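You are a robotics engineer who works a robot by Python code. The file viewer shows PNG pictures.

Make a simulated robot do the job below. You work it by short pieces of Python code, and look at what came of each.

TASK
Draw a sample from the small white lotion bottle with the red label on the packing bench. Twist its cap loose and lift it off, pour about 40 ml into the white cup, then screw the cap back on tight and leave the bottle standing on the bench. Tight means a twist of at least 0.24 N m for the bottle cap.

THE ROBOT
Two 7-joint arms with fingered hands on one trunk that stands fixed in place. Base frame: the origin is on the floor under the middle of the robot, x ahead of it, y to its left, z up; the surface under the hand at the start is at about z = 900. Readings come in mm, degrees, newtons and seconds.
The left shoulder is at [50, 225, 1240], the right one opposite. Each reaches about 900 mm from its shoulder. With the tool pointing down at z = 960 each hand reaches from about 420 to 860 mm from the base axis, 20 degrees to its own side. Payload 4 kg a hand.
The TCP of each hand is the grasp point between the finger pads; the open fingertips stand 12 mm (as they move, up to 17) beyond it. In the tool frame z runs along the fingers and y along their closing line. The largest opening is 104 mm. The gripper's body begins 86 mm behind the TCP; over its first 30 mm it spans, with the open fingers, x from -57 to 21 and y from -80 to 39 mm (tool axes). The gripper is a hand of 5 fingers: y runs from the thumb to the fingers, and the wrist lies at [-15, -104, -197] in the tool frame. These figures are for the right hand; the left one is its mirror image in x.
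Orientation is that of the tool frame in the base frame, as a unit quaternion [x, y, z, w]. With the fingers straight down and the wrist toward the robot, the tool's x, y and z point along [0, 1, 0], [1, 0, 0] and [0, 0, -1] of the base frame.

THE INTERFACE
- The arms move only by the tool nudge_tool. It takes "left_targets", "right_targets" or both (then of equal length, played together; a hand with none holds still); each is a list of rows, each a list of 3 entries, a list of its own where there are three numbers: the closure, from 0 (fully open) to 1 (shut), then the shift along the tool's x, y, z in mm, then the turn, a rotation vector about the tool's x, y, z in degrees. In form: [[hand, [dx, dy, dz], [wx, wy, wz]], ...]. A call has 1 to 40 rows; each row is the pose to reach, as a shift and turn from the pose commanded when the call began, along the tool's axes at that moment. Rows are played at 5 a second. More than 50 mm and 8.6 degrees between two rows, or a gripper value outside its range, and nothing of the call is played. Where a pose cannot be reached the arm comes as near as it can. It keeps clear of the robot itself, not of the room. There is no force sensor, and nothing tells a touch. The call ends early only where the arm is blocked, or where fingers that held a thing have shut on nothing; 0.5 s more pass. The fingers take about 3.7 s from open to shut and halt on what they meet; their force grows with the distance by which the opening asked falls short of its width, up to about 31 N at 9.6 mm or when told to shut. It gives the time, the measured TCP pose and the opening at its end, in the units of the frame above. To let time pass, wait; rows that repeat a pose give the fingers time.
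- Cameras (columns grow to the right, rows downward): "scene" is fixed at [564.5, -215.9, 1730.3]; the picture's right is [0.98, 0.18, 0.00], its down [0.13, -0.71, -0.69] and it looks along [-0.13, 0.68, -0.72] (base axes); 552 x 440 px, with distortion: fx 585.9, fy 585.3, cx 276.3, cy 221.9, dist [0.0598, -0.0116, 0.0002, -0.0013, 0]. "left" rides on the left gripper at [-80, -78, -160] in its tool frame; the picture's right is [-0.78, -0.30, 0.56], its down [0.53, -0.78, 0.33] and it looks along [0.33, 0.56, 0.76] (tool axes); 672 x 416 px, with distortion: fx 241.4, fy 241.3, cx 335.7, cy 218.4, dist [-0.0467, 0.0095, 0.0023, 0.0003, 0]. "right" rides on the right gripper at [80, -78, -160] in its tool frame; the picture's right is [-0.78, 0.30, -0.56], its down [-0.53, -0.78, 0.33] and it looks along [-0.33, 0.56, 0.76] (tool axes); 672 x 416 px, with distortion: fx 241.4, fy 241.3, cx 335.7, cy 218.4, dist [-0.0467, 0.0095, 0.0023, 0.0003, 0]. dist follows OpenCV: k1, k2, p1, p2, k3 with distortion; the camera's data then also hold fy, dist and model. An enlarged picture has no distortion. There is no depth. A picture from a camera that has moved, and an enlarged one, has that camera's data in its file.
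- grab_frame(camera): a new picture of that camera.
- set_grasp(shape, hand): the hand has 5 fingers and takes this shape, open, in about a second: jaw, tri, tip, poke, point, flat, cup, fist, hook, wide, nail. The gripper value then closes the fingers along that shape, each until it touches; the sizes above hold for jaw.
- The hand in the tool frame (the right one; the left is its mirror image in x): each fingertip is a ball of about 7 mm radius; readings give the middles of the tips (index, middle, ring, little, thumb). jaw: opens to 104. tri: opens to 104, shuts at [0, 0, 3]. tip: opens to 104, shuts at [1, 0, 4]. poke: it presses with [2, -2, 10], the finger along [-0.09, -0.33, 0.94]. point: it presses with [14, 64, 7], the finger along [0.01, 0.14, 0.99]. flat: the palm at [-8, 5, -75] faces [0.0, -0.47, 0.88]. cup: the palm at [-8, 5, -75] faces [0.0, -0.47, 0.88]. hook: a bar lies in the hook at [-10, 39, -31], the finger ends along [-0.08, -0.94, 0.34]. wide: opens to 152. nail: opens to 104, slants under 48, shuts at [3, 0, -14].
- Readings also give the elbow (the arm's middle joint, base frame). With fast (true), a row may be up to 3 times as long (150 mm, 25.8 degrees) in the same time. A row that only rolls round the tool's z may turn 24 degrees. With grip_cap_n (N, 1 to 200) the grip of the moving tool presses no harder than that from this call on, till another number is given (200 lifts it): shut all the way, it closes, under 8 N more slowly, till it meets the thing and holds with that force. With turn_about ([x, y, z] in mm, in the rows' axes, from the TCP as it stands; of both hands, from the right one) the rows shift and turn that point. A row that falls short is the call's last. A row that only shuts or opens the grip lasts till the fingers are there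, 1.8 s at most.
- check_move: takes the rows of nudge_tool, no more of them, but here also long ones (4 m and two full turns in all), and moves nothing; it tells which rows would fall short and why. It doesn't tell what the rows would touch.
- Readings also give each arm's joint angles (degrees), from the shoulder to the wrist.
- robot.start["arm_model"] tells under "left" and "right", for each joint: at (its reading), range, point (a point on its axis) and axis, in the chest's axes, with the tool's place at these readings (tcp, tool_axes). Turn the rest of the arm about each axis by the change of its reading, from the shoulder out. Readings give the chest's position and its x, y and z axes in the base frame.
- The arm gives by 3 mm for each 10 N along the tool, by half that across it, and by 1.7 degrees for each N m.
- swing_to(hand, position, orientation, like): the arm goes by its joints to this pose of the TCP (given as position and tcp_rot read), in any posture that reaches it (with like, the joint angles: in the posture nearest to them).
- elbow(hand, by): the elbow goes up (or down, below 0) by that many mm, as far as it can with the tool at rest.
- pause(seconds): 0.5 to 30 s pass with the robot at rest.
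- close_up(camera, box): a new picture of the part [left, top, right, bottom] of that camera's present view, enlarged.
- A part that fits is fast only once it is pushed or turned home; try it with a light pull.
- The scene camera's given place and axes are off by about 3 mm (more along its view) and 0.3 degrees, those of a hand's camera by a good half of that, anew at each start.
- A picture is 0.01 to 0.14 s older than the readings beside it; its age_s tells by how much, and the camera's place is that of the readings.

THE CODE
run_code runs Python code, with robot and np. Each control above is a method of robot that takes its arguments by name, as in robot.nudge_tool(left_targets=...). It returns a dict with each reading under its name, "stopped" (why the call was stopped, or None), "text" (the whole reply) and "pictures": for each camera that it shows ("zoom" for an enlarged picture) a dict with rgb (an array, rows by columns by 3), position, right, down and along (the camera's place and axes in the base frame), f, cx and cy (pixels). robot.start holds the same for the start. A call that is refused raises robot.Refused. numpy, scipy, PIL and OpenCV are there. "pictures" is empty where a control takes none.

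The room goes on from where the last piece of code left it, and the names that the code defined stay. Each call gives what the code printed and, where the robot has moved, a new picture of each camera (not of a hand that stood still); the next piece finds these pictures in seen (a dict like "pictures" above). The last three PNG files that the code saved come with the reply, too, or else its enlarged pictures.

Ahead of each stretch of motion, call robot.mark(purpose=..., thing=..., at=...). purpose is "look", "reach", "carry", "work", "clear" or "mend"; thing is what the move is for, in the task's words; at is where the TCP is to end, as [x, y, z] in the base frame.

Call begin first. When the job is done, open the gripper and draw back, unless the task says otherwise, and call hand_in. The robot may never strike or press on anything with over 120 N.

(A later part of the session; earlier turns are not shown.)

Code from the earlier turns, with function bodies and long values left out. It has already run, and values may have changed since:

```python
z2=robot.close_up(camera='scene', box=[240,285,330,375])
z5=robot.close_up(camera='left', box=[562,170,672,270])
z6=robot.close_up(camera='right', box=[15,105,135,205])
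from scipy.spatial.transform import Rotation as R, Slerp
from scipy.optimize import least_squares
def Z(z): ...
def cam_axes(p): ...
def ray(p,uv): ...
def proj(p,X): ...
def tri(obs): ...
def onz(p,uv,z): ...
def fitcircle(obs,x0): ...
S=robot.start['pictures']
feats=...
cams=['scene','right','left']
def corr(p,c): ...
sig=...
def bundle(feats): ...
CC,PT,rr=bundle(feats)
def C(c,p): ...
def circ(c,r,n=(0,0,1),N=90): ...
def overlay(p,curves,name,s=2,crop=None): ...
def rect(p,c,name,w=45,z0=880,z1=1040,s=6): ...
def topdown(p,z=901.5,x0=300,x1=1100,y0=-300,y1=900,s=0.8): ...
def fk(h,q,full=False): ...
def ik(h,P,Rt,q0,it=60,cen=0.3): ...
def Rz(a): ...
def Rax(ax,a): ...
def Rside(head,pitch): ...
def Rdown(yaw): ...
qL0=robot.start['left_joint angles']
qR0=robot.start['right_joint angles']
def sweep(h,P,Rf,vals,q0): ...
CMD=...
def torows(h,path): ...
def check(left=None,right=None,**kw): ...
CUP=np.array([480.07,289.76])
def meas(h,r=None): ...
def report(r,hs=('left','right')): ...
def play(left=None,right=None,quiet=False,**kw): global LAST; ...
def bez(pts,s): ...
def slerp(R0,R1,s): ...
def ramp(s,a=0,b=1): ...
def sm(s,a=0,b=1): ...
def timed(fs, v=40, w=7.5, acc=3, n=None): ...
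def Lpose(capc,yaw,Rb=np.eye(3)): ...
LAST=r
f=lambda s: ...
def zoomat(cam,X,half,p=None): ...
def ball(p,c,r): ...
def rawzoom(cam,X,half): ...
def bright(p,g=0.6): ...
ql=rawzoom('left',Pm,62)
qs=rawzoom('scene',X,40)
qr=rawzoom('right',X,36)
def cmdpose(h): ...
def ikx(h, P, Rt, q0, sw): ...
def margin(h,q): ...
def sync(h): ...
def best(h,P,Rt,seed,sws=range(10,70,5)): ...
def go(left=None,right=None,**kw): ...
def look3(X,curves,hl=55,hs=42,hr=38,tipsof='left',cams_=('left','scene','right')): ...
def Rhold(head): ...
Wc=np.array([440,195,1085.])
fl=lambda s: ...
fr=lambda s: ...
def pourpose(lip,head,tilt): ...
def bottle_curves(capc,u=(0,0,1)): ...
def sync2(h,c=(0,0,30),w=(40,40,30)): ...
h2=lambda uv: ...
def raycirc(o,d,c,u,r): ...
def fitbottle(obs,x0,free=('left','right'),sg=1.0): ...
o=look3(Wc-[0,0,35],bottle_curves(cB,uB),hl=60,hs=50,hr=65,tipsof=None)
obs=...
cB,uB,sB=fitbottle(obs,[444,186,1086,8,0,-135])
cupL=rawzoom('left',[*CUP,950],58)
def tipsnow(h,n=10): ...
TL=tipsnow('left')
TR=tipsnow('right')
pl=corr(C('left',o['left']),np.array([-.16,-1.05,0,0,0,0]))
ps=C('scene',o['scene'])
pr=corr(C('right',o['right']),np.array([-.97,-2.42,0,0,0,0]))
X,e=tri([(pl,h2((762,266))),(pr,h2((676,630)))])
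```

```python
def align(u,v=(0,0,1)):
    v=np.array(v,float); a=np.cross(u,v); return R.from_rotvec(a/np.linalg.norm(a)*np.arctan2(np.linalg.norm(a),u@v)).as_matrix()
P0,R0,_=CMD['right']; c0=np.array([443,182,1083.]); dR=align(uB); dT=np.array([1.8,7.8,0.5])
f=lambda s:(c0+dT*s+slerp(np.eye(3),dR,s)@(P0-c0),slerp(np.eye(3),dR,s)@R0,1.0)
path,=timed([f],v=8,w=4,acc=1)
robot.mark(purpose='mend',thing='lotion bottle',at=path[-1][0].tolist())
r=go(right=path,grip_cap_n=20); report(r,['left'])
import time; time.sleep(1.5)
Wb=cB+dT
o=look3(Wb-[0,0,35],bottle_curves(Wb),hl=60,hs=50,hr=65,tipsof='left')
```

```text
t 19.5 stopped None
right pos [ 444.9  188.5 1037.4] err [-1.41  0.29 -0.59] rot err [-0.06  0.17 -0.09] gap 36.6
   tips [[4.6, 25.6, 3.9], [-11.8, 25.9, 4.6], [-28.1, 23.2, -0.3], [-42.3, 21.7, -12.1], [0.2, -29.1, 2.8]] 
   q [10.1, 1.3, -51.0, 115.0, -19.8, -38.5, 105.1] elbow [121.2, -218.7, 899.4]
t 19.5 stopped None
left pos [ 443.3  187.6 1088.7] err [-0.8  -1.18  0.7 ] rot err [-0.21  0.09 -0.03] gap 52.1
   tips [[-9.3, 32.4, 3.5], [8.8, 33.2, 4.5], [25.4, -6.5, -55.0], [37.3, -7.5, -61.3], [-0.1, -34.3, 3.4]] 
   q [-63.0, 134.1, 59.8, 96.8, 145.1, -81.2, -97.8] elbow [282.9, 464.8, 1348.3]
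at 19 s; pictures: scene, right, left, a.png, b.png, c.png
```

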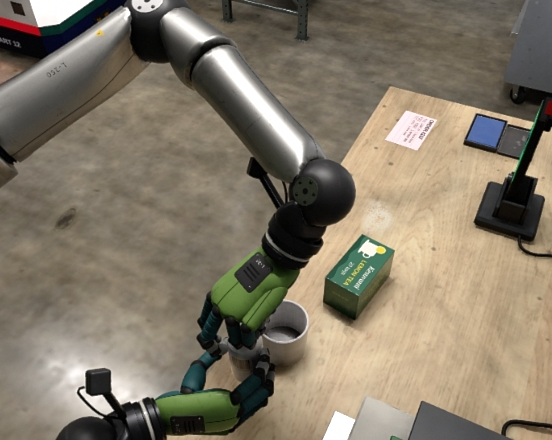

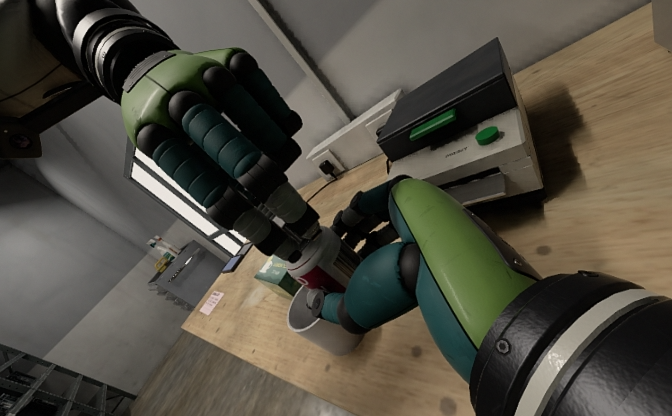

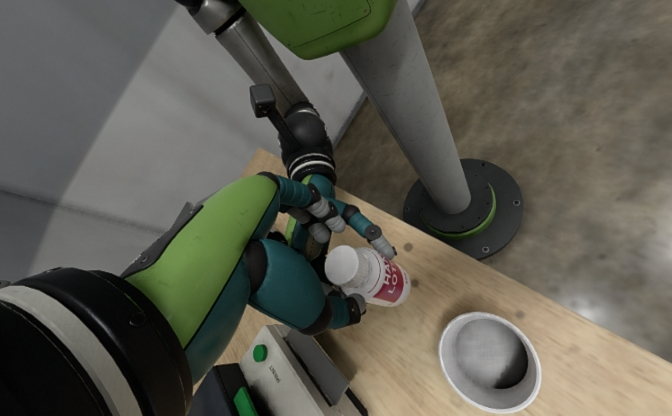

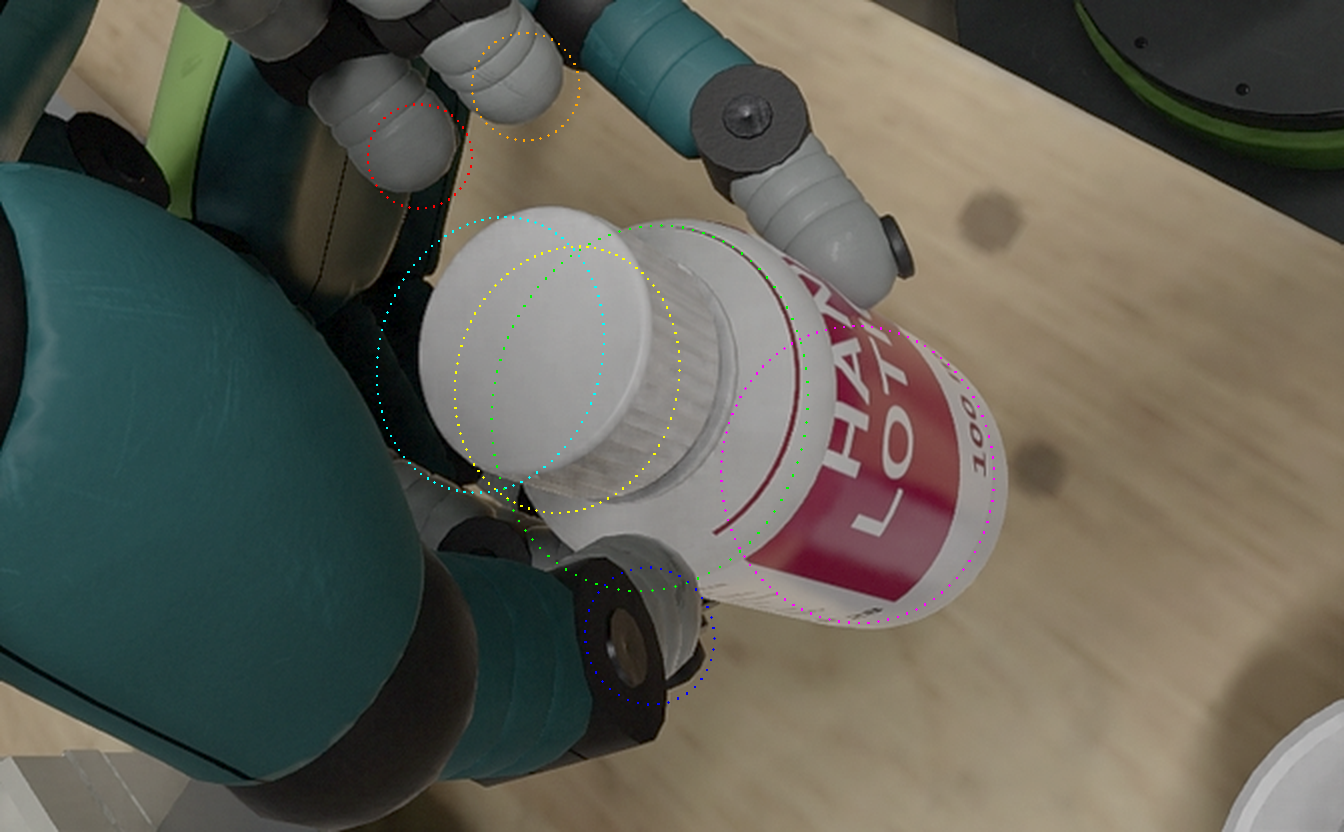

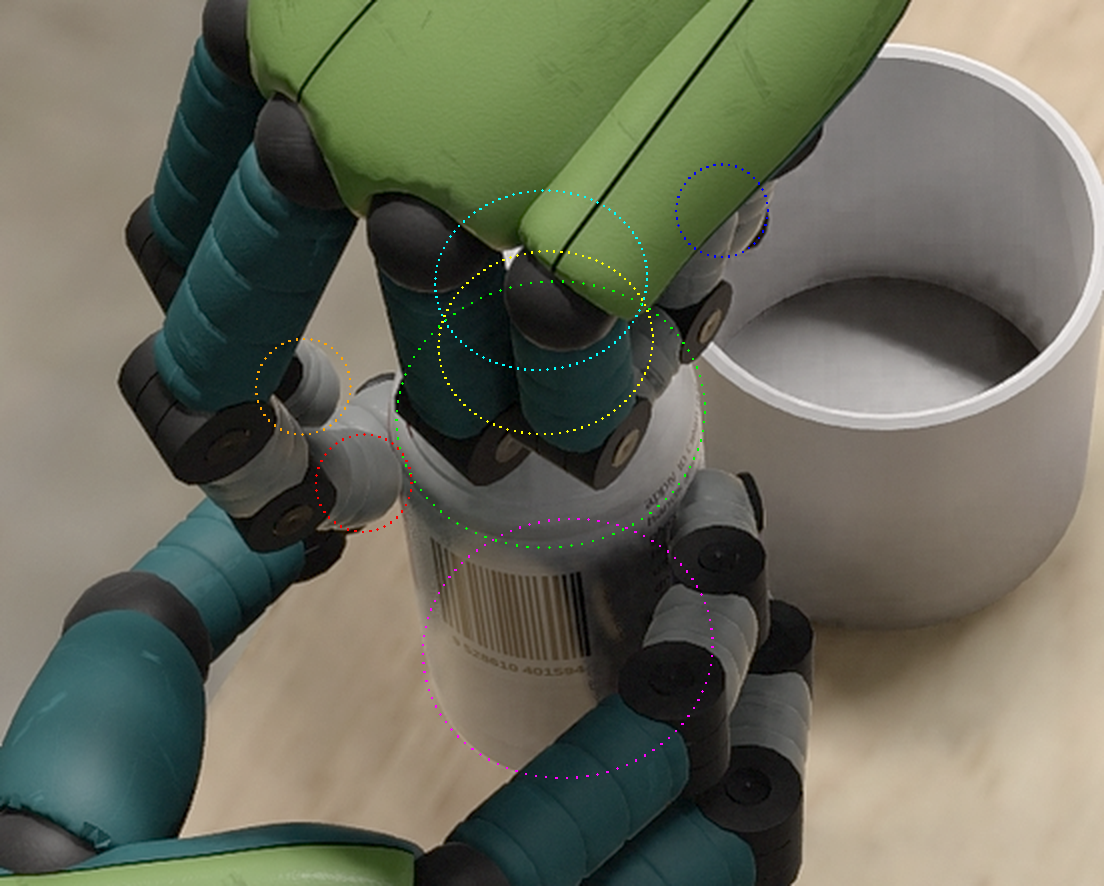

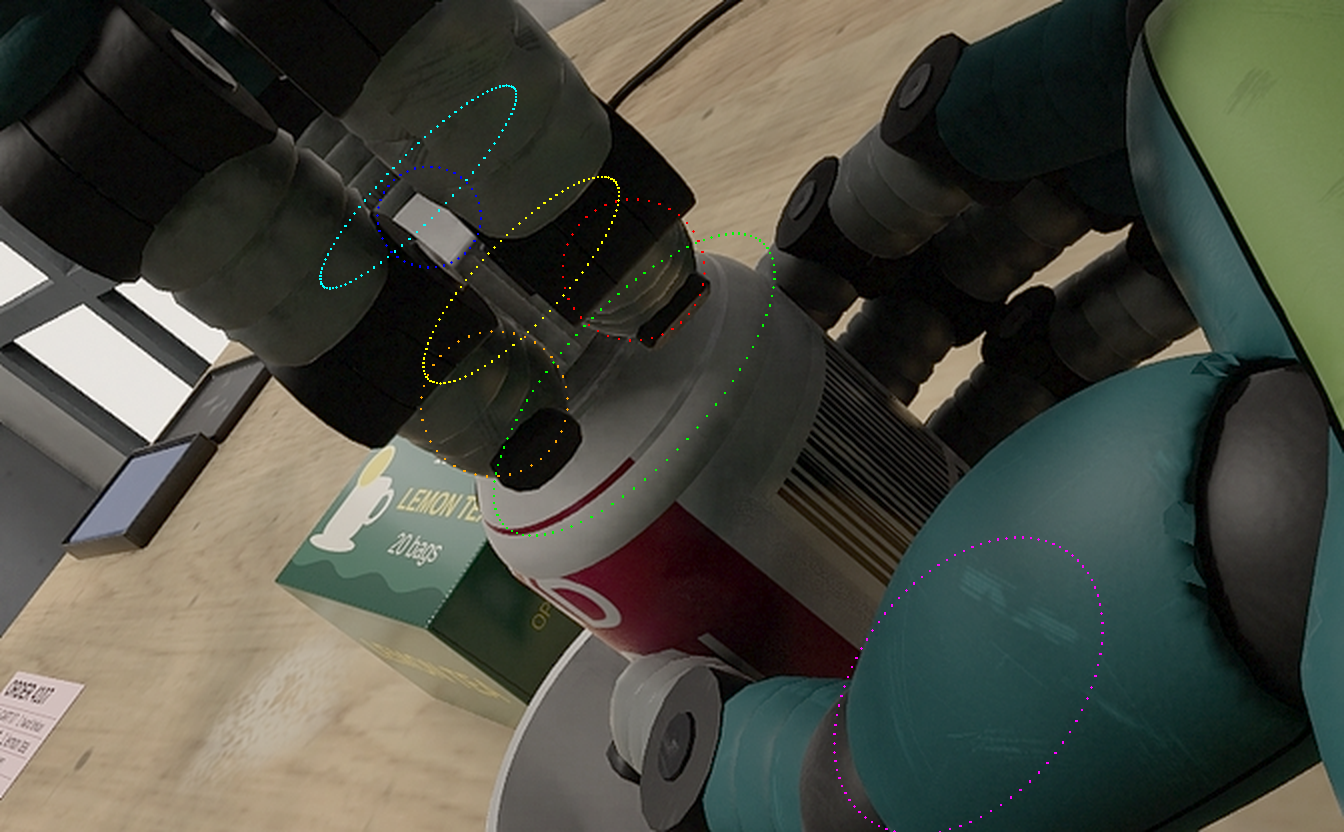

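```python
MOUNT={}
for h in ('left','right'):
    P,Rm=meas(h,robot.start); MOUNT[h]=(Rm.T@(S[h]['position']-P),Rm.T@cam_axes(S[h])); print(h,MOUNT[h][0])
def handof(h,p):
    Rm=cam_axes(p)@MOUNT[h][1].T; return p['position']-Rm@MOUNT[h][0],Rm
def camat(h,p,P,Rm):
    q=dict(p); q['position']=P+Rm@MOUNT[h][0]; q['right'],q['down'],q['along']=(Rm@MOUNT[h][1]).T; return q
# pose groups: hand, list of (P,R) estimates
G={'L0':('left',[handof('left',S['left']),fk('left',qL0)]),'R0':('right',[handof('right',S['right']),fk('right',qR0)]),
   'L1':('left',[handof('left',ql),fk('left',[-66.4,144.8,34.3,58.7,154.7,-36.6,-39.5])]),
   'L2':('left',[handof('left',o['left']),handof('left',cupL),fk('left',LAST['left_joint angles'])]),
   'R2':('right',[handof('right',o['right']),fk('right',LAST['right_joint angles']),tuple(CMD['right'][:2])])}
for g,(h,es) in G.items(): print(g,[e[0].round(1) for e in es])
OB=[] # cam, group, pic, uv, target, sigma(px)
for k,v in feats.items():
    for c,p,uv in v: OB.append((c,{'left':'L0','right':'R0','scene':None}[c],p,np.array(uv),('pt',k),0.7))
T1=[[-8.5,36.1,4.2],[9.1,35.7,4.5],None,None,[-0.2,-35.8,3.2]]
for i,uv in ((0,(660,127)),(1,(558,195)),(4,(793,688))): OB.append(('left','L1',ql,h2(uv),('tip','L1',T1[i]),2.5))
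OB.append(('left','L1',ql,h2((786,436)),('pt','cap'),1))
for i,uv in ((0,(792,534)),(4,(346,205))): OB.append(('scene',None,qs,h2(uv),('tip','L1',T1[i]),2.5))
for i,uv in ((0,(947,450)),(4,(455,220))): OB.append(('right','R0',qr,h2(uv),('tip','L1',T1[i]),2.5))
T2=LAST['left_fingertips']; T2r=LAST['right_fingertips']
for i,uv in ((0,(510,72)),(1,(403,141)),(4,(626,608))): OB.append(('left','L2',o['left'],h2(uv),('tip','L2',T2[i]),2.5))
for i,uv in ((0,(296,383)),(1,(355,477))): OB.append(('scene',None,o['scene'],h2(uv),('tip','L2',T2[i]),2.5))
OB.append(('left','L2',o['left'],h2((843,258)),('tip','R2',T2r[4]),3))
OB.append(('right','R2',o['right'],h2((672,716)),('tip','R2',T2r[4]),3))
for k,uv in (('A',(276,580)),('D',(428,627)),('lemon',(379,462))): OB.append(('right','R2',o['right'],h2(uv),('pt',k),1 if k!='lemon' else 3))
for uv in ((306,352),(565,101),(1037,545),(780,818)): OB.append(('left','L2',cupL,h2(uv),('rim',),1))
for uv in ((491,800),(540,690)): OB.append(('right','R2',o['right'],h2(uv),('rim',),1))
for c,g,p,uvs in (('scene',None,Z(z2),[(138,180),(266,71),(394,180),(266,287)]),('right','R0',Z(z6),[(128,145),(285,49),(509,180),(345,273)]),('left','L0',Z(z5),[(181,175),(380,58),(611,195),(410,316)])):
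    for uv in uvs: OB.append((c,g,p,np.array(uv),('rim',),1))
def bundle2():
    gs=list(G); ks=list(PT)
    def unpack(x):
        Cc={c:x[6*i:6*i+6] for i,c in enumerate(cams)}; n=18; GP={}
        for g in gs:
            P,Rm=G[g][1][0]; GP[g]=(P+x[n:n+3],R.from_rotvec(np.radians(x[n+3:n+6])).as_matrix()@Rm); n+=6
        pts={k:PT[k]+x[n+3*i:n+3*i+3] for i,k in enumerate(ks)}; n+=3*len(ks)
        return Cc,GP,pts,np.array([480,290,971.])+x[n:n+3]
    def res(x):
        Cc,GP,pts,rim=unpack(x); r=[]
        for c in cams: r+=list(Cc[c]/sig[c])
        for g in gs:
            for P,Rm in G[g][1]: r+=list((GP[g][0]-P)/.7)+list(np.degrees(R.from_matrix(GP[g][1]@Rm.T).as_rotvec())/.13)
        for c,g,p,uv,t,s_ in OB:
            q=corr(camat(c,p,*GP[g]) if g else p,Cc[c])
            if t[0]=='rim': r.append(raycirc(*ray(q,uv),rim,np.array([0,0,1.]),40)/.2); continue
            X=pts[t[1]] if t[0]=='pt' else GP[t[1]][0]+GP[t[1]][1]@np.array(t[2])
            r+=list((proj(q,X)[0]-uv)/s_)
        return r
    s=least_squares(res,np.zeros(18+6*len(gs)+3*len(ks)+3),diff_step=None,x_scale=1.0,method='lm'); return unpack(s.x),s.fun
(Cc,GP,pts,rim),rr=bundle2()
print(Cc); print({g:(GP[g][0]-G[g][1][0][0]).round(1) for g in G}); print(pts,rim); print(np.round(rr,1))
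print(GP['L2'][0]-CMD['left'][0],GP['R2'][0]-CMD['right'][0])
```

```text
left [ -79.97  -78.93 -161.32]
right [  79.02  -79.74 -159.7 ]
L0 [array([ 384.5,  534. , 1213. ]), array([ 384.2,  534.5, 1213.7])]
R0 [array([ 555.7,   -0.3, 1184.1]), array([ 554.7,   -0.2, 1183.4])]
L1 [array([ 720.8,  334.5, 1036.4]), array([ 719.4,  336.6, 1035.8])]
L2 [array([ 442.5,  187.1, 1088. ]), array([ 444.2,  186.4, 1089.7]), array([ 443.9,  188.5, 1089.2])]
R2 [array([ 446.6,  187.1, 1038.3]), array([ 446.3,  187.9, 1036.9]), array([ 446.3,  188.2, 1038. ])]
{'scene': array([-0.22,  1.03, -0.76, -0.19, -0.05,  0.06]), 'right': array([ 0.55, -1.78, -0.57,  0.03,  0.03, -0.02]), 'left': array([ 1.76,  0.21,  3.13, -0.07, -0.03,  0.01])}
{'L0': array([-0.1,  0.3,  0.3]), 'R0': array([-0.7, -0.3, -0.2]), 'L1': array([-1. ,  1.3, -0.2]), 'L2': array([1.2, 0.3, 0.9]), 'R2': array([ 0. ,  0.5, -0.6])}
{'A': array([585.92, 493.18, 968.79]), 'B': array([643.58, 465.14, 969.16]), 'C': array([591.74, 357.79, 969.28]), 'D': array([533.71, 385.48, 969.26]), 'Db': array([533.7 , 385.17, 900.4 ]), 'Cb': array([591.53, 357.61, 900.08]), 'lemon': array([620.05, 461.15, 969.73]), 'cap': array([ 720.51,  337.05, 1006.67])} [480.5  289.58 969.48]
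[-0.1  0.3 -0.2 -0.6 -0.2  0.2  0.3 -1.  -0.2  0.1  0.1 -0.1  1.   0.1
  1.3 -0.4 -0.2  0.  -0.2  0.5  0.5 -0.3 -0.   0.1  0.2 -0.2 -0.6  0.4
  0.3  0.3 -1.  -0.4 -0.3 -0.3  0.5  0.5  0.5 -0.5  0.6  0.2 -0.2 -0.7
 -1.4  1.8 -0.3 -0.1  0.5 -0.1  0.5 -1.1  0.5  0.2 -0.6  0.   1.7  0.4
  1.3 -0.1  0.  -0.5 -0.8  1.5 -1.1  0.6  0.1 -0.1 -0.4 -1.5 -0.4 -0.7
 -0.2  0.3  0.   0.7 -0.8  0.3 -1.  -0.1  0.5 -0.4  1.1 -0.2 -0.5  0.7
  0.5 -0.8 -0.4 -0.3  1.2 -0.8 -0.7 -0.   0.7 -0.3 -0.2  0.1  0.7 -0.9
 -0.8  0.9  0.3 -0.1 -0.1  0.2  0.2 -0.3  0.   0.1 -0.3 -0.4  0.2  0.5
 -0.1 -0.  -0.3 -0.2 -0.1  0.5 -0.2 -0.4 -0.   0.3 -0.1 -0.4  0.5  1.2
 -0.5 -0.8  0.1  0.  -0.7 -0.2  0.9  0.1 -0.1  0.3 -0.5 -0.4  0.2  0.3
 -0.5 -0.9 -0.4 -0.1  1.3  0.2  0.1  0.3  0.4  0.  -0.1 -0.2  0.  -0.4
  0.3 -0.1  1.2  1.5 -0.4 -0.  -0.1  0.4  0.2 -0.5 -0.7 -0.9  0.2 -0.
 -0.3 -0.2 -0.4  0.5  0.   0.5  0.   0.4  0.6 -0.3  0.   0.3 -0.5  0.4
 -0.1  0.1  0.7 -0.1 -0.1 -0.2 -0.4 -0.2]
[-0.45 -1.33  0.94] [ 0.33 -0.58 -0.29]
at 19 s; pictures: none, as the robot has not moved
```

```python
CC=Cc; PT=pts; CUP=rim[:2].copy(); RIMZ=rim[2]; B0=PT['cap'][:2].copy()
CMD['left'][0]=CMD['left'][0]+[-.4,-1.0,.9]; CMD['left'][1]=R.from_rotvec(np.radians([-.16,.1,-.1])).as_matrix()@CMD['left'][1]
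def bestpose(h):
    es=[meas(h),fk(h,LAST[h+'_joint angles']),tuple(CMD[h][:2])]; w=[.2,.45,.35]
    return np.average([e[0] for e in es],0,w),R.from_matrix([e[1] for e in es]).mean(w).as_matrix()
def rawzoom(cam,X,half):
    p=S[cam]
    if cam!='scene': p=camat(cam,p,*bestpose(cam))
    u,v=proj(C(cam,p),X)[0]; H,Wd=p['rgb'].shape[:2]; hx=half*Wd/H
    box=[max(0,u-hx),max(0,v-half),min(Wd,u+hx),min(H,v+half)]
    q=Z(robot.close_up(camera=cam,box=[int(round(b)) for b in box]))
    return q if cam=='scene' else camat(cam,q,*bestpose(cam))
obs={'left':(camat('left',o['left'],*GP['L2']),{'top':[(553,207),(419,355),(651,320),(515,477)],'F1':[(903,601)],'F2':[(746,558)],'F3':[(714,534)],'sil':[(770,243),(920,335),(720,602),(830,624)],'bot':[(1007,480),(950,603),(985,398)],'red':[(797,385),(745,256),(765,487)],'capb':[(722,370),(660,478)]}),
'scene':(o['scene'],{'bot':[(500,770),(452,735)],'sil':[(403,510),(428,670),(703,440)]}),
'right':(camat('right',o['right'],*GP['R2']),{'sil':[(850,352),(960,460),(530,588),(620,652)],'red':[(633,461),(495,529),(555,521)]})}
cB,uB,sB=fitbottle(obs,[444,190,1084,0,0,-135],sg=.5)
def intool(c,u):
    for h in ('right','left'):
        P,Rm=bestpose(h); print('in',h,'tool',Rm.T@(c-P),(Rm.T@u).round(3))
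intool(cB,uB)
```

```text
cap middle [ 444.71  190.5  1083.41] tilt xy [-0.64 -1.69] spin -133.9 u [-0.03  0.01  1.  ] cam shifts [-1.28 -0.46 -0.01 -0.03  0.1  -0.98] 
res [-0.5 -0.2  0.1  0.3 -0.1 -0.  -0.8 -0.1  0.2 -0.1  0.4 -0.3  0.5  0.7
  0.7  0.5 -0.4  0.1  0.1 -0.   0.4  0.2  0.2 -0.2 -0.  -0.1  0.2  0.6
 -0.1 -0.   0.6  0.  -0.4  0.6  0.2  0.4  0.2 -0.1  0.3  0.   0. ]
in right tool [45.63  2.75 -5.9 ] [ 0.98  0.07 -0.17]
in left tool [-1.04 -2.43  5.59] [-0.03  0.02 -1.  ]
at 19 s; pictures: none, as the robot has not moved
```

```python
P0,R0,_=CMD['left']
AX=P0+R0@np.array([-1.4,-2.8,6.0]); print(AX,cB)
CAPT=np.array([0.0,0.7,3.2])
P1,R1=Lpose(AX,-135)
Pr,Rr,_=CMD['right']; dR=slerp(np.eye(3),align(uB),.85); Rh=(cB+dR@(Pr-cB),dR@Rr,1.0)
robot.mark(purpose='reach',thing='cap of the lotion bottle',at=P1.tolist())
r=go(left=[(P1,R1,0.56),(P1,R1,1.0)],right=[Rh,Rh],grip_cap_n=20)
def tipcircle(r=None):
    T=np.array((r or LAST)['left_fingertips'])[[0,1,4],:2]; rad=np.array([0,0,0.])
    s=least_squares(lambda x:np.linalg.norm(T-x[:2],axis=1)-x[2]-rad,[0,0,19]).x
    return s,np.degrees(np.arctan2(*(T-s[:2]).T[::-1]))
print(tipcircle())
o=look3(AX-[0,0,35],bottle_curves(AX),hl=60,hs=50,hr=65,tipsof=None)
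```

```text
[ 444.69  190.73 1082.89] [ 444.71  190.5  1083.41]
t 21.4 stopped None
left pos [ 445.6  193.  1086.3] err [0.42 1.78 0.21] rot err [-0.21  0.09 -0.03] gap 22.5
   tips [[-9.2, 17.0, 4.1], [9.0, 18.4, 2.1], [24.6, -6.9, -60.6], [35.9, -7.9, -64.6], [-1.1, -19.9, 2.8]] 
   q [-63.2, 133.9, 59.6, 96.4, 144.9, -81.4, -98.3] elbow [280.9, 464.2, 1345.4]
right pos [ 445.   188.2 1037.8] err [-0.17 -0.44 -0.14] rot err [-0.18 -0.23 -0.22] gap 36.7
   tips [[4.6, 25.6, 3.9], [-11.8, 25.9, 4.6], [-28.1, 23.2, -0.3], [-42.3, 21.7, -12.1], [0.2, -29.1, 2.8]] 
   q [10.2, 1.2, -50.9, 115.3, -18.9, -39.3, 105.2] elbow [127.5, -216.1, 897.8]
(array([ 1.26, -0.04, 20.  ]), array([121.55,  67.24, -96.79]))
at 21 s; pictures: scene, left, a.png, b.png, c.png
```

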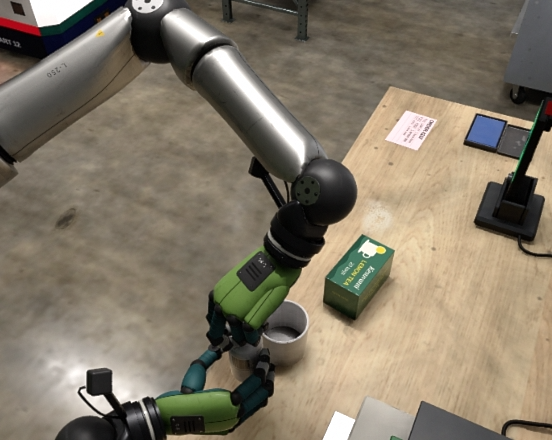

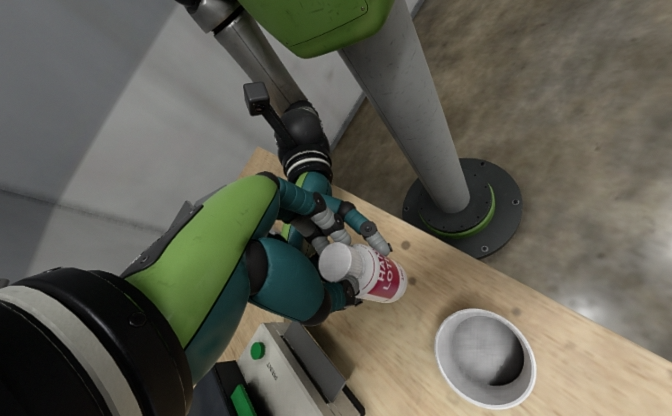

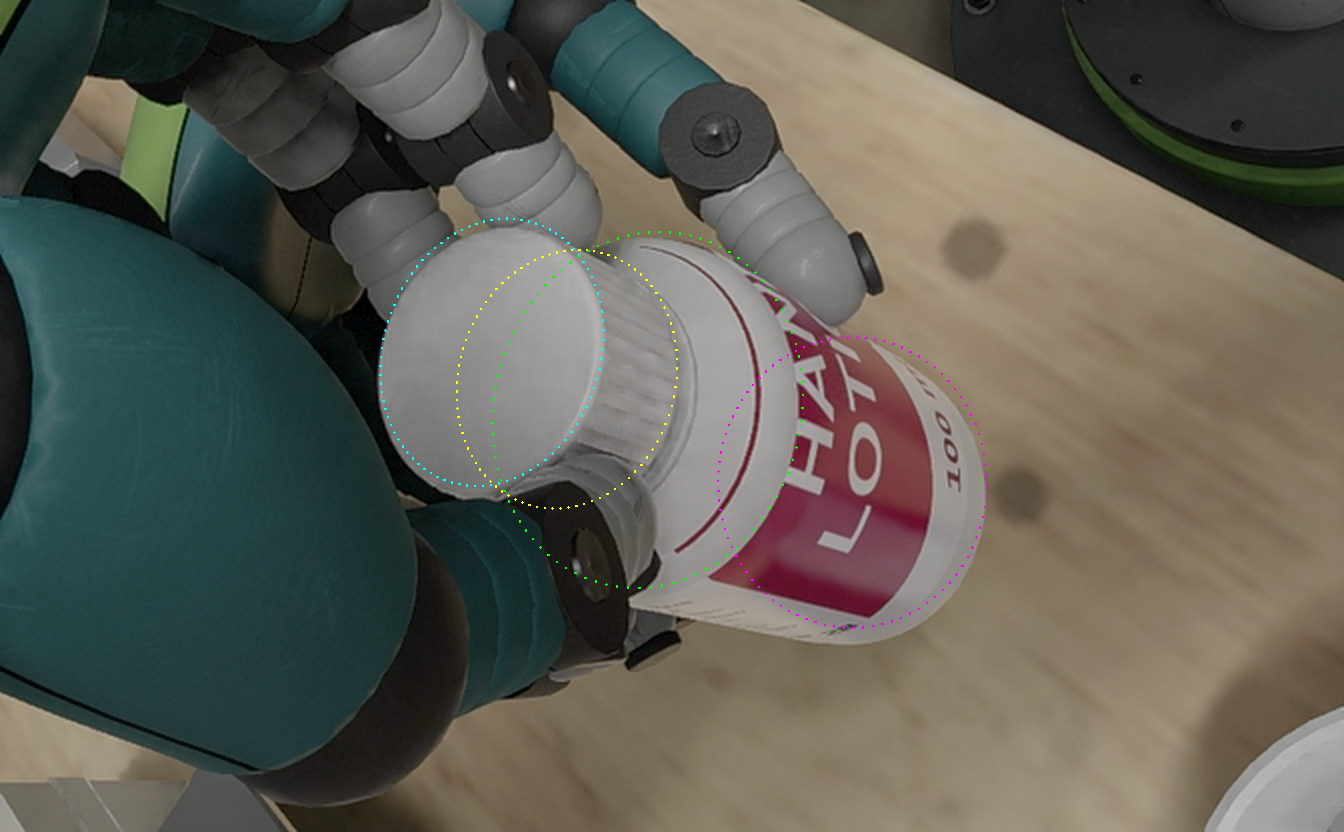

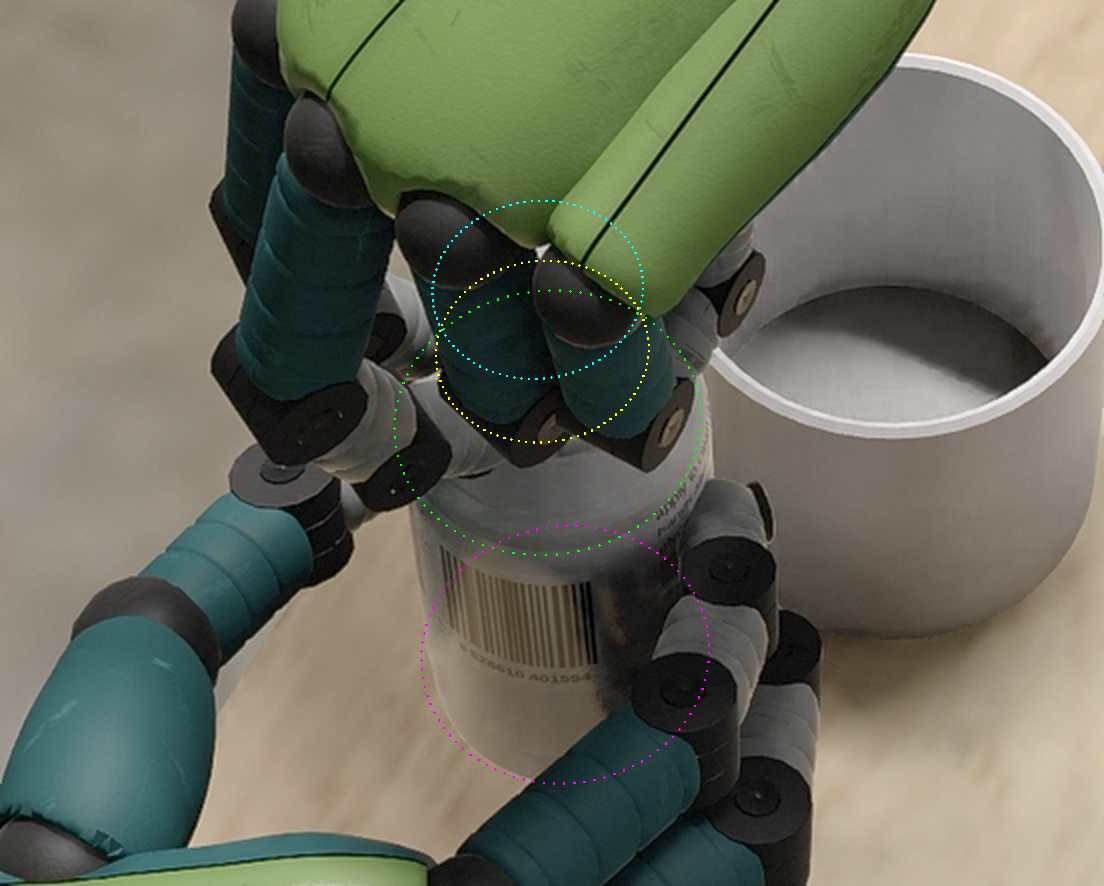

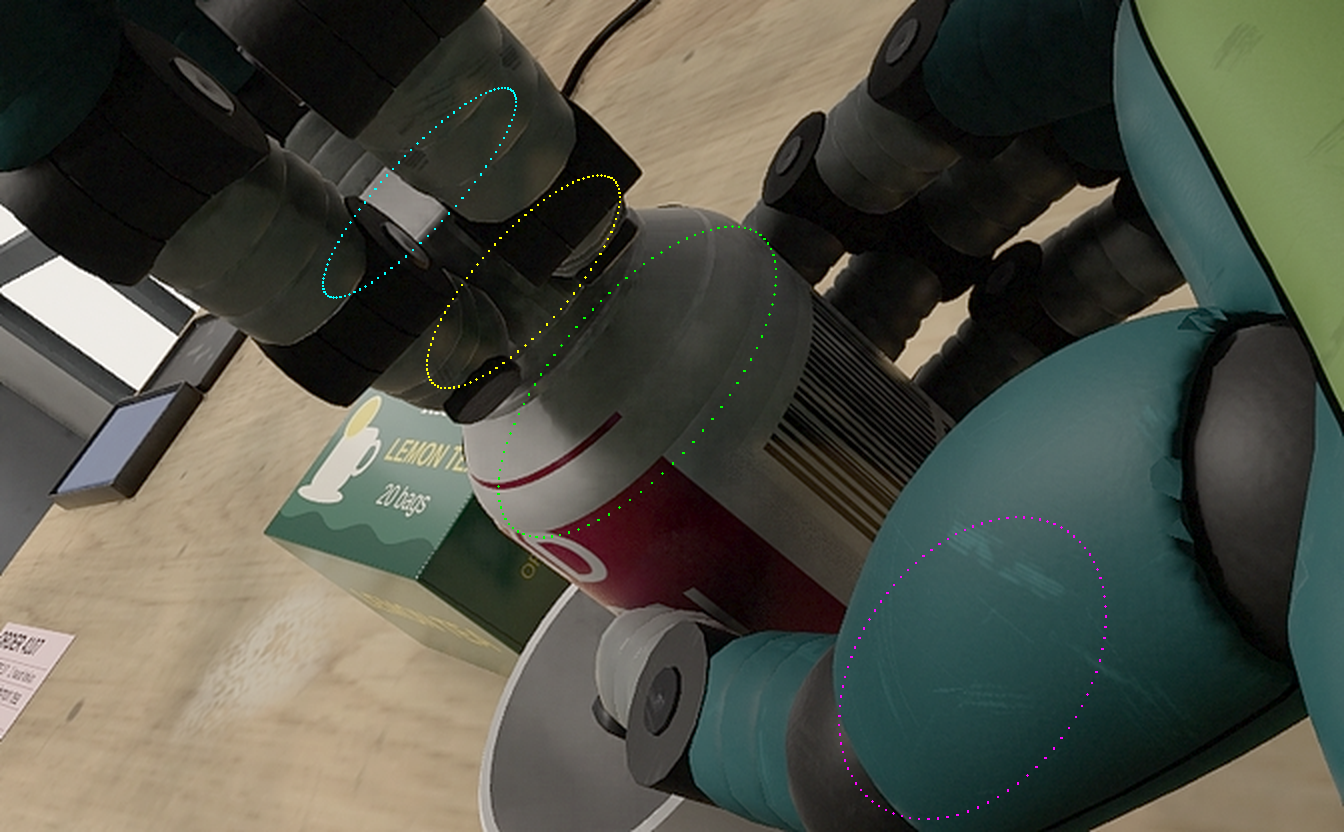

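```python
P0,R0,_=CMD['left']; CAPT=np.array([0.6,0.2,3.2]); AX=P0+R0@CAPT; YAW=-135
def twist(y1,rise=0,w=8,c=1.0,acc=2,**kw):
    global YAW,AX
    y0=YAW; A0=AX.copy()
    path,=timed([lambda s:(*Lpose(A0+[0,0,rise*s],y0+(y1-y0)*s),c)],w=w,acc=acc)
    r=go(left=path,**kw)
    if r is not None: YAW=y1; AX=A0+[0,0,rise]; report(r,['right']); print(tipcircle()); fkerr()
    return r
def fkerr():
    for h in ('left','right'):
        P,Rm=fk(h,LAST[h+'_joint angles']); print(h,'fk err',P-CMD[h][0],np.degrees(R.from_matrix(Rm@CMD[h][1].T).as_rotvec()))
fkerr()
robot.mark(purpose='work',thing='cap of the lotion bottle',at=Lpose(AX,-90)[0].tolist())
r=twist(-90,rise=0.3)
o=look3(AX-[0,0,35],bottle_curves(AX),hl=60,hs=50,hr=65,tipsof=None)
```

```text
left fk err [0.55 0.84 0.93] [-0.07  0.06  0.03]
right fk err [ 0.79 -0.91  0.03] [-0.16 -0.24 -0.11]
t 23.5 stopped None
left pos [ 445.   190.6 1086.7] err [ 0.14 -0.26  0.31] rot err [ 0.    0.   -0.57] gap 19.5
   tips [[-9.5, 13.8, 3.8], [9.9, 19.2, 4.2], [24.7, -4.4, -66.5], [37.1, -5.2, -70.4], [6.4, -18.5, 1.7]] 
   q [-52.6, 122.9, 50.1, 110.8, 138.2, -53.7, -59.7] elbow [217.8, 510.6, 1352.3]
t 23.5 stopped None
right pos [ 444.5  188.8 1036.6] err [-0.67  0.16 -1.34] rot err [0.   0.02 0.86] gap 36.7
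   tips [[6.0, 27.6, 4.1], [-12.1, 27.5, 4.0], [-27.0, 25.2, 0.1], [-42.3, 21.7, -12.1], [-0.6, -26.3, 1.4]] 
   q [11.0, 1.8, -51.1, 115.1, -17.3, -39.2, 105.1] elbow [130.6, -220.6, 900.2]
(array([ 4.6 ,  0.68, 19.26]), array([137.07,  74.04, -84.65]))
left fk err [ 0.1   0.95 -0.25] [-0.07  0.03 -0.54]
right fk err [ 0.85  0.06 -1.26] [-0.18  0.1   0.8 ]
at 23 s; pictures: scene, left, a.png, b.png, c.png
```

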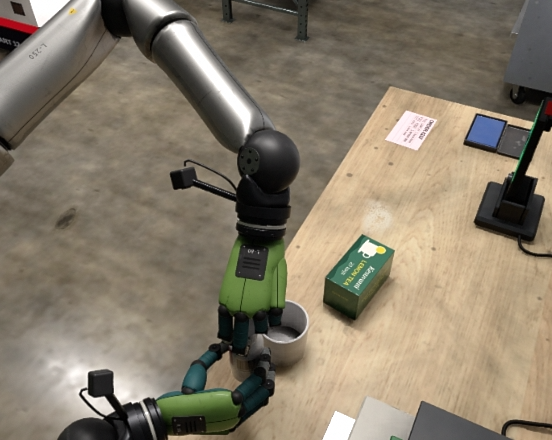

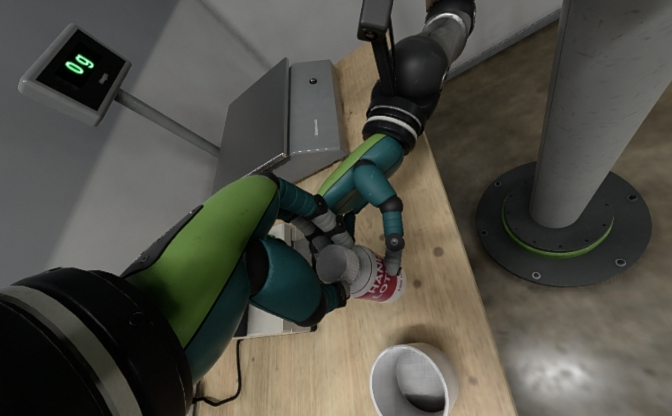

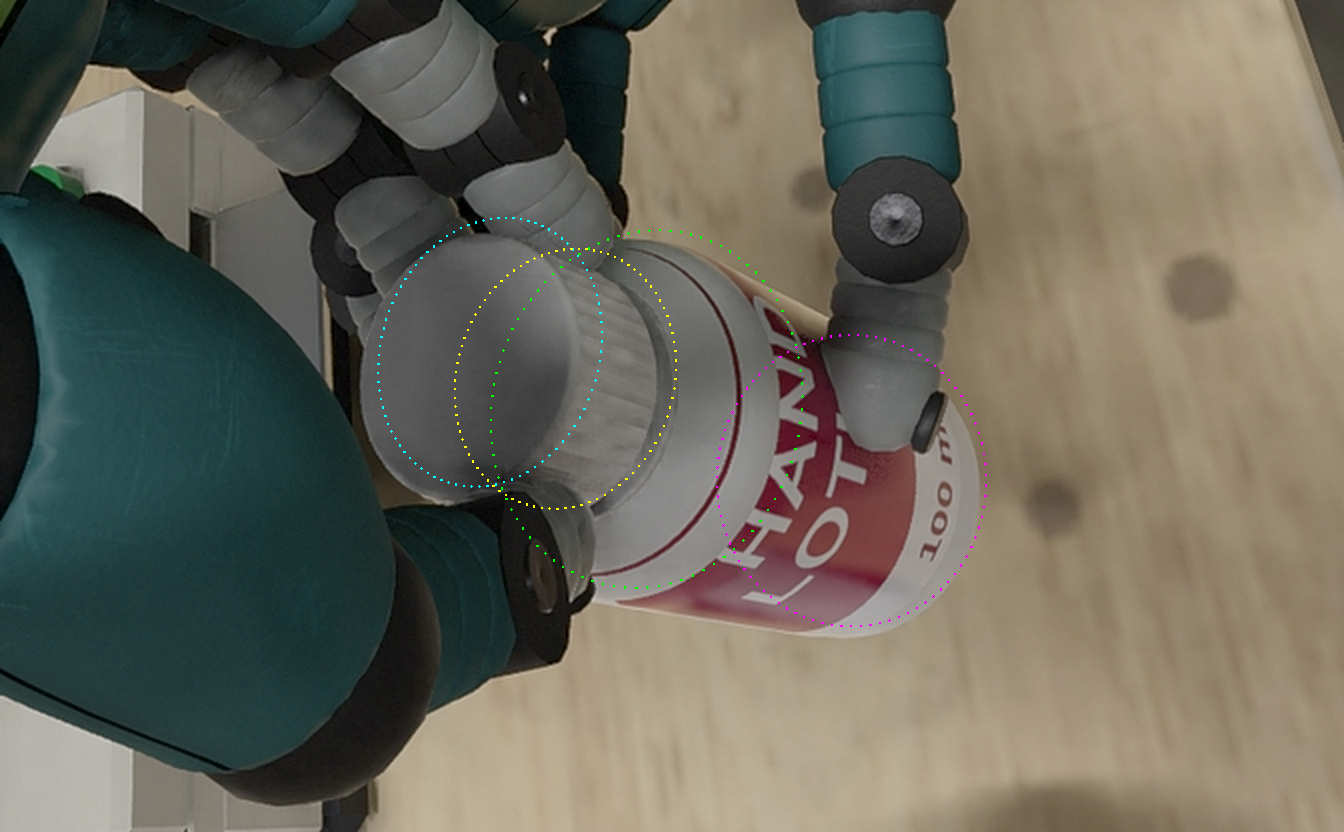

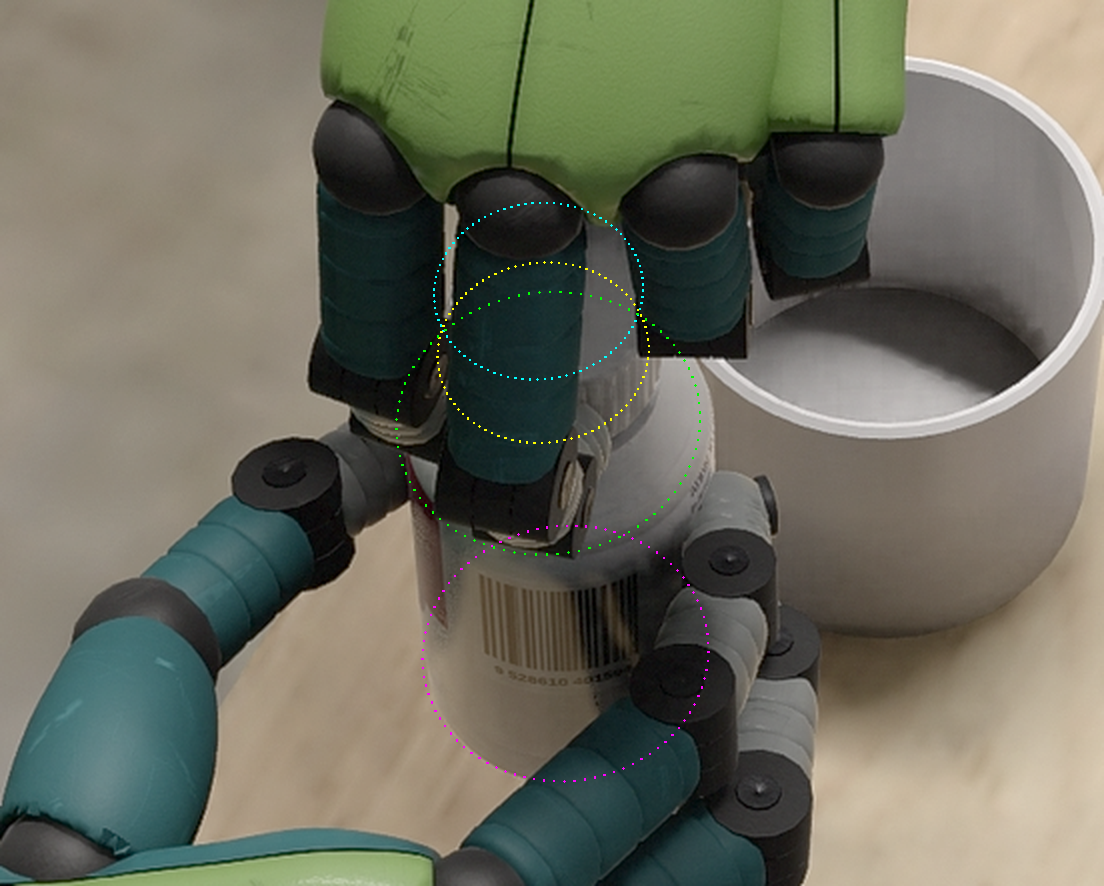

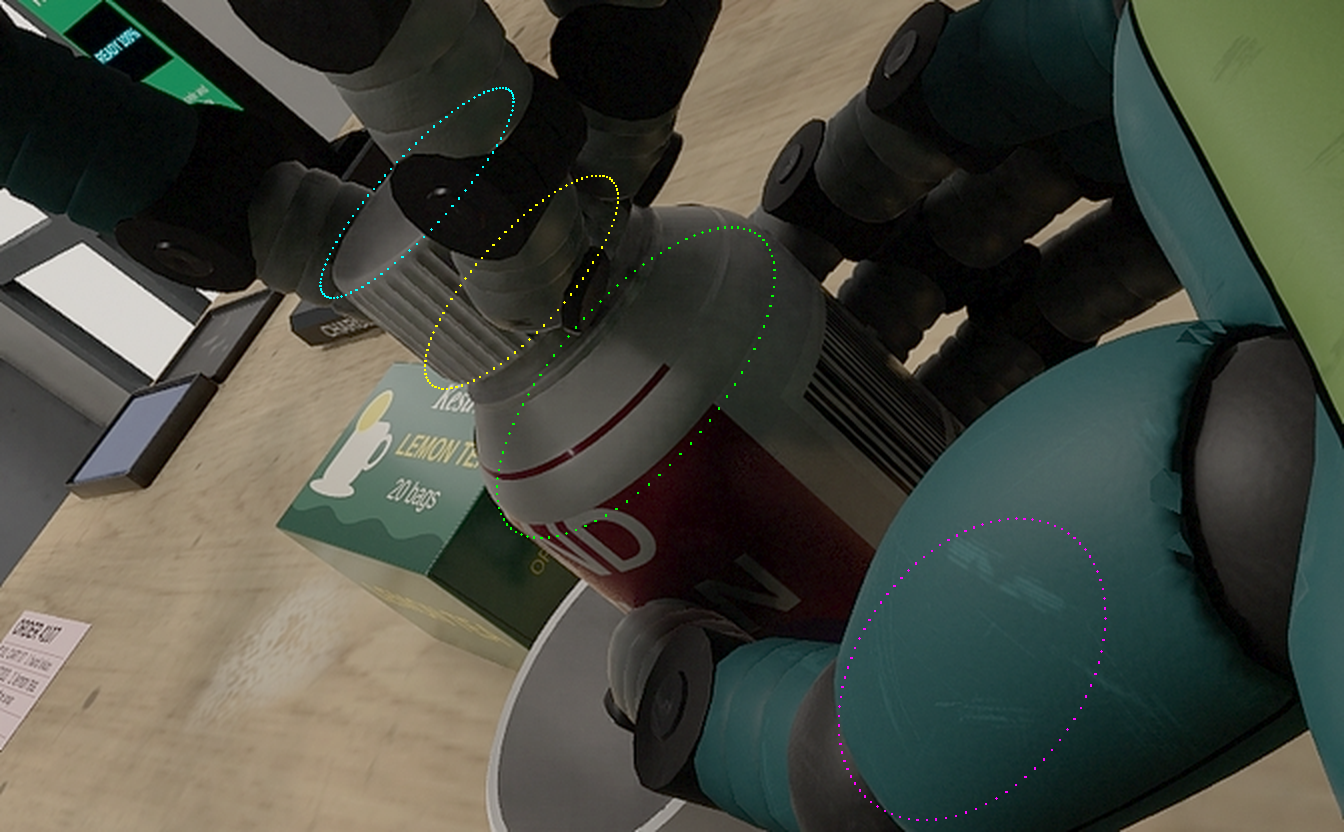

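```python
def twist(y1,rise=0,w=8,c=1.0,acc=2,both=False,**kw):
    global YAW,AX
    y0=YAW; A0=AX.copy()
    path,=timed([lambda s:(*Lpose(A0+[0,0,rise*s],y0+(y1-y0)*s),c)],w=w,acc=acc)
    r=go(left=path,right=[tuple(CMD['right'])]*len(path) if both else None,quiet=True,**kw)
    if r is not None: YAW=y1; AX=A0+[0,0,rise]; report(r); print(tipcircle()); fkerr()
    return r
robot.mark(purpose='work',thing='cap of the lotion bottle',at=Lpose(AX,-58)[0].tolist())
r=twist(-58,rise=0.3,acc=1,both=True,grip_cap_n=25)
o=look3(AX-[0,0,35],bottle_curves(AX),hl=60,hs=50,hr=65,tipsof=None)
```

```text
t 25.0 stopped None
left pos [ 444.8  191.7 1086.4] err [-0.05  1.19 -0.29] rot err [-0.05 -0.25  0.16] gap 19.2
   tips [[-6.8, 18.1, 4.3], [9.3, 16.1, 3.5], [24.7, -4.4, -66.5], [37.1, -5.2, -70.4], [-5.0, -18.7, 2.7]] 
   q [-36.1, 123.6, 33.0, 123.0, 118.5, -32.9, -15.2] elbow [183.4, 510.0, 1395.4]
right pos [ 444.6  188.3 1036.4] err [-0.57 -0.34 -1.54] rot err [-0.04 -0.01 -0.13] gap 33.8
   tips [[6.2, 25.3, 4.0], [-10.6, 24.2, 3.6], [-26.7, 23.7, -0.2], [-42.3, 21.7, -12.1], [-0.2, -28.7, 3.8]] 
   q [10.3, 1.3, -50.9, 115.2, -18.6, -39.3, 105.2] elbow [126.0, -217.4, 896.7]
(array([-0.88, -0.05, 19.1 ]), array([ 108.06,   57.78, -102.46]))
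left fk err [1.09 0.95 0.81] [-0.06 -0.36  0.18]
right fk err [ 1.06 -0.85 -1.03] [-0.19 -0.06  0.01]
at 25 s; pictures: scene, left, a.png, b.png, c.png
```

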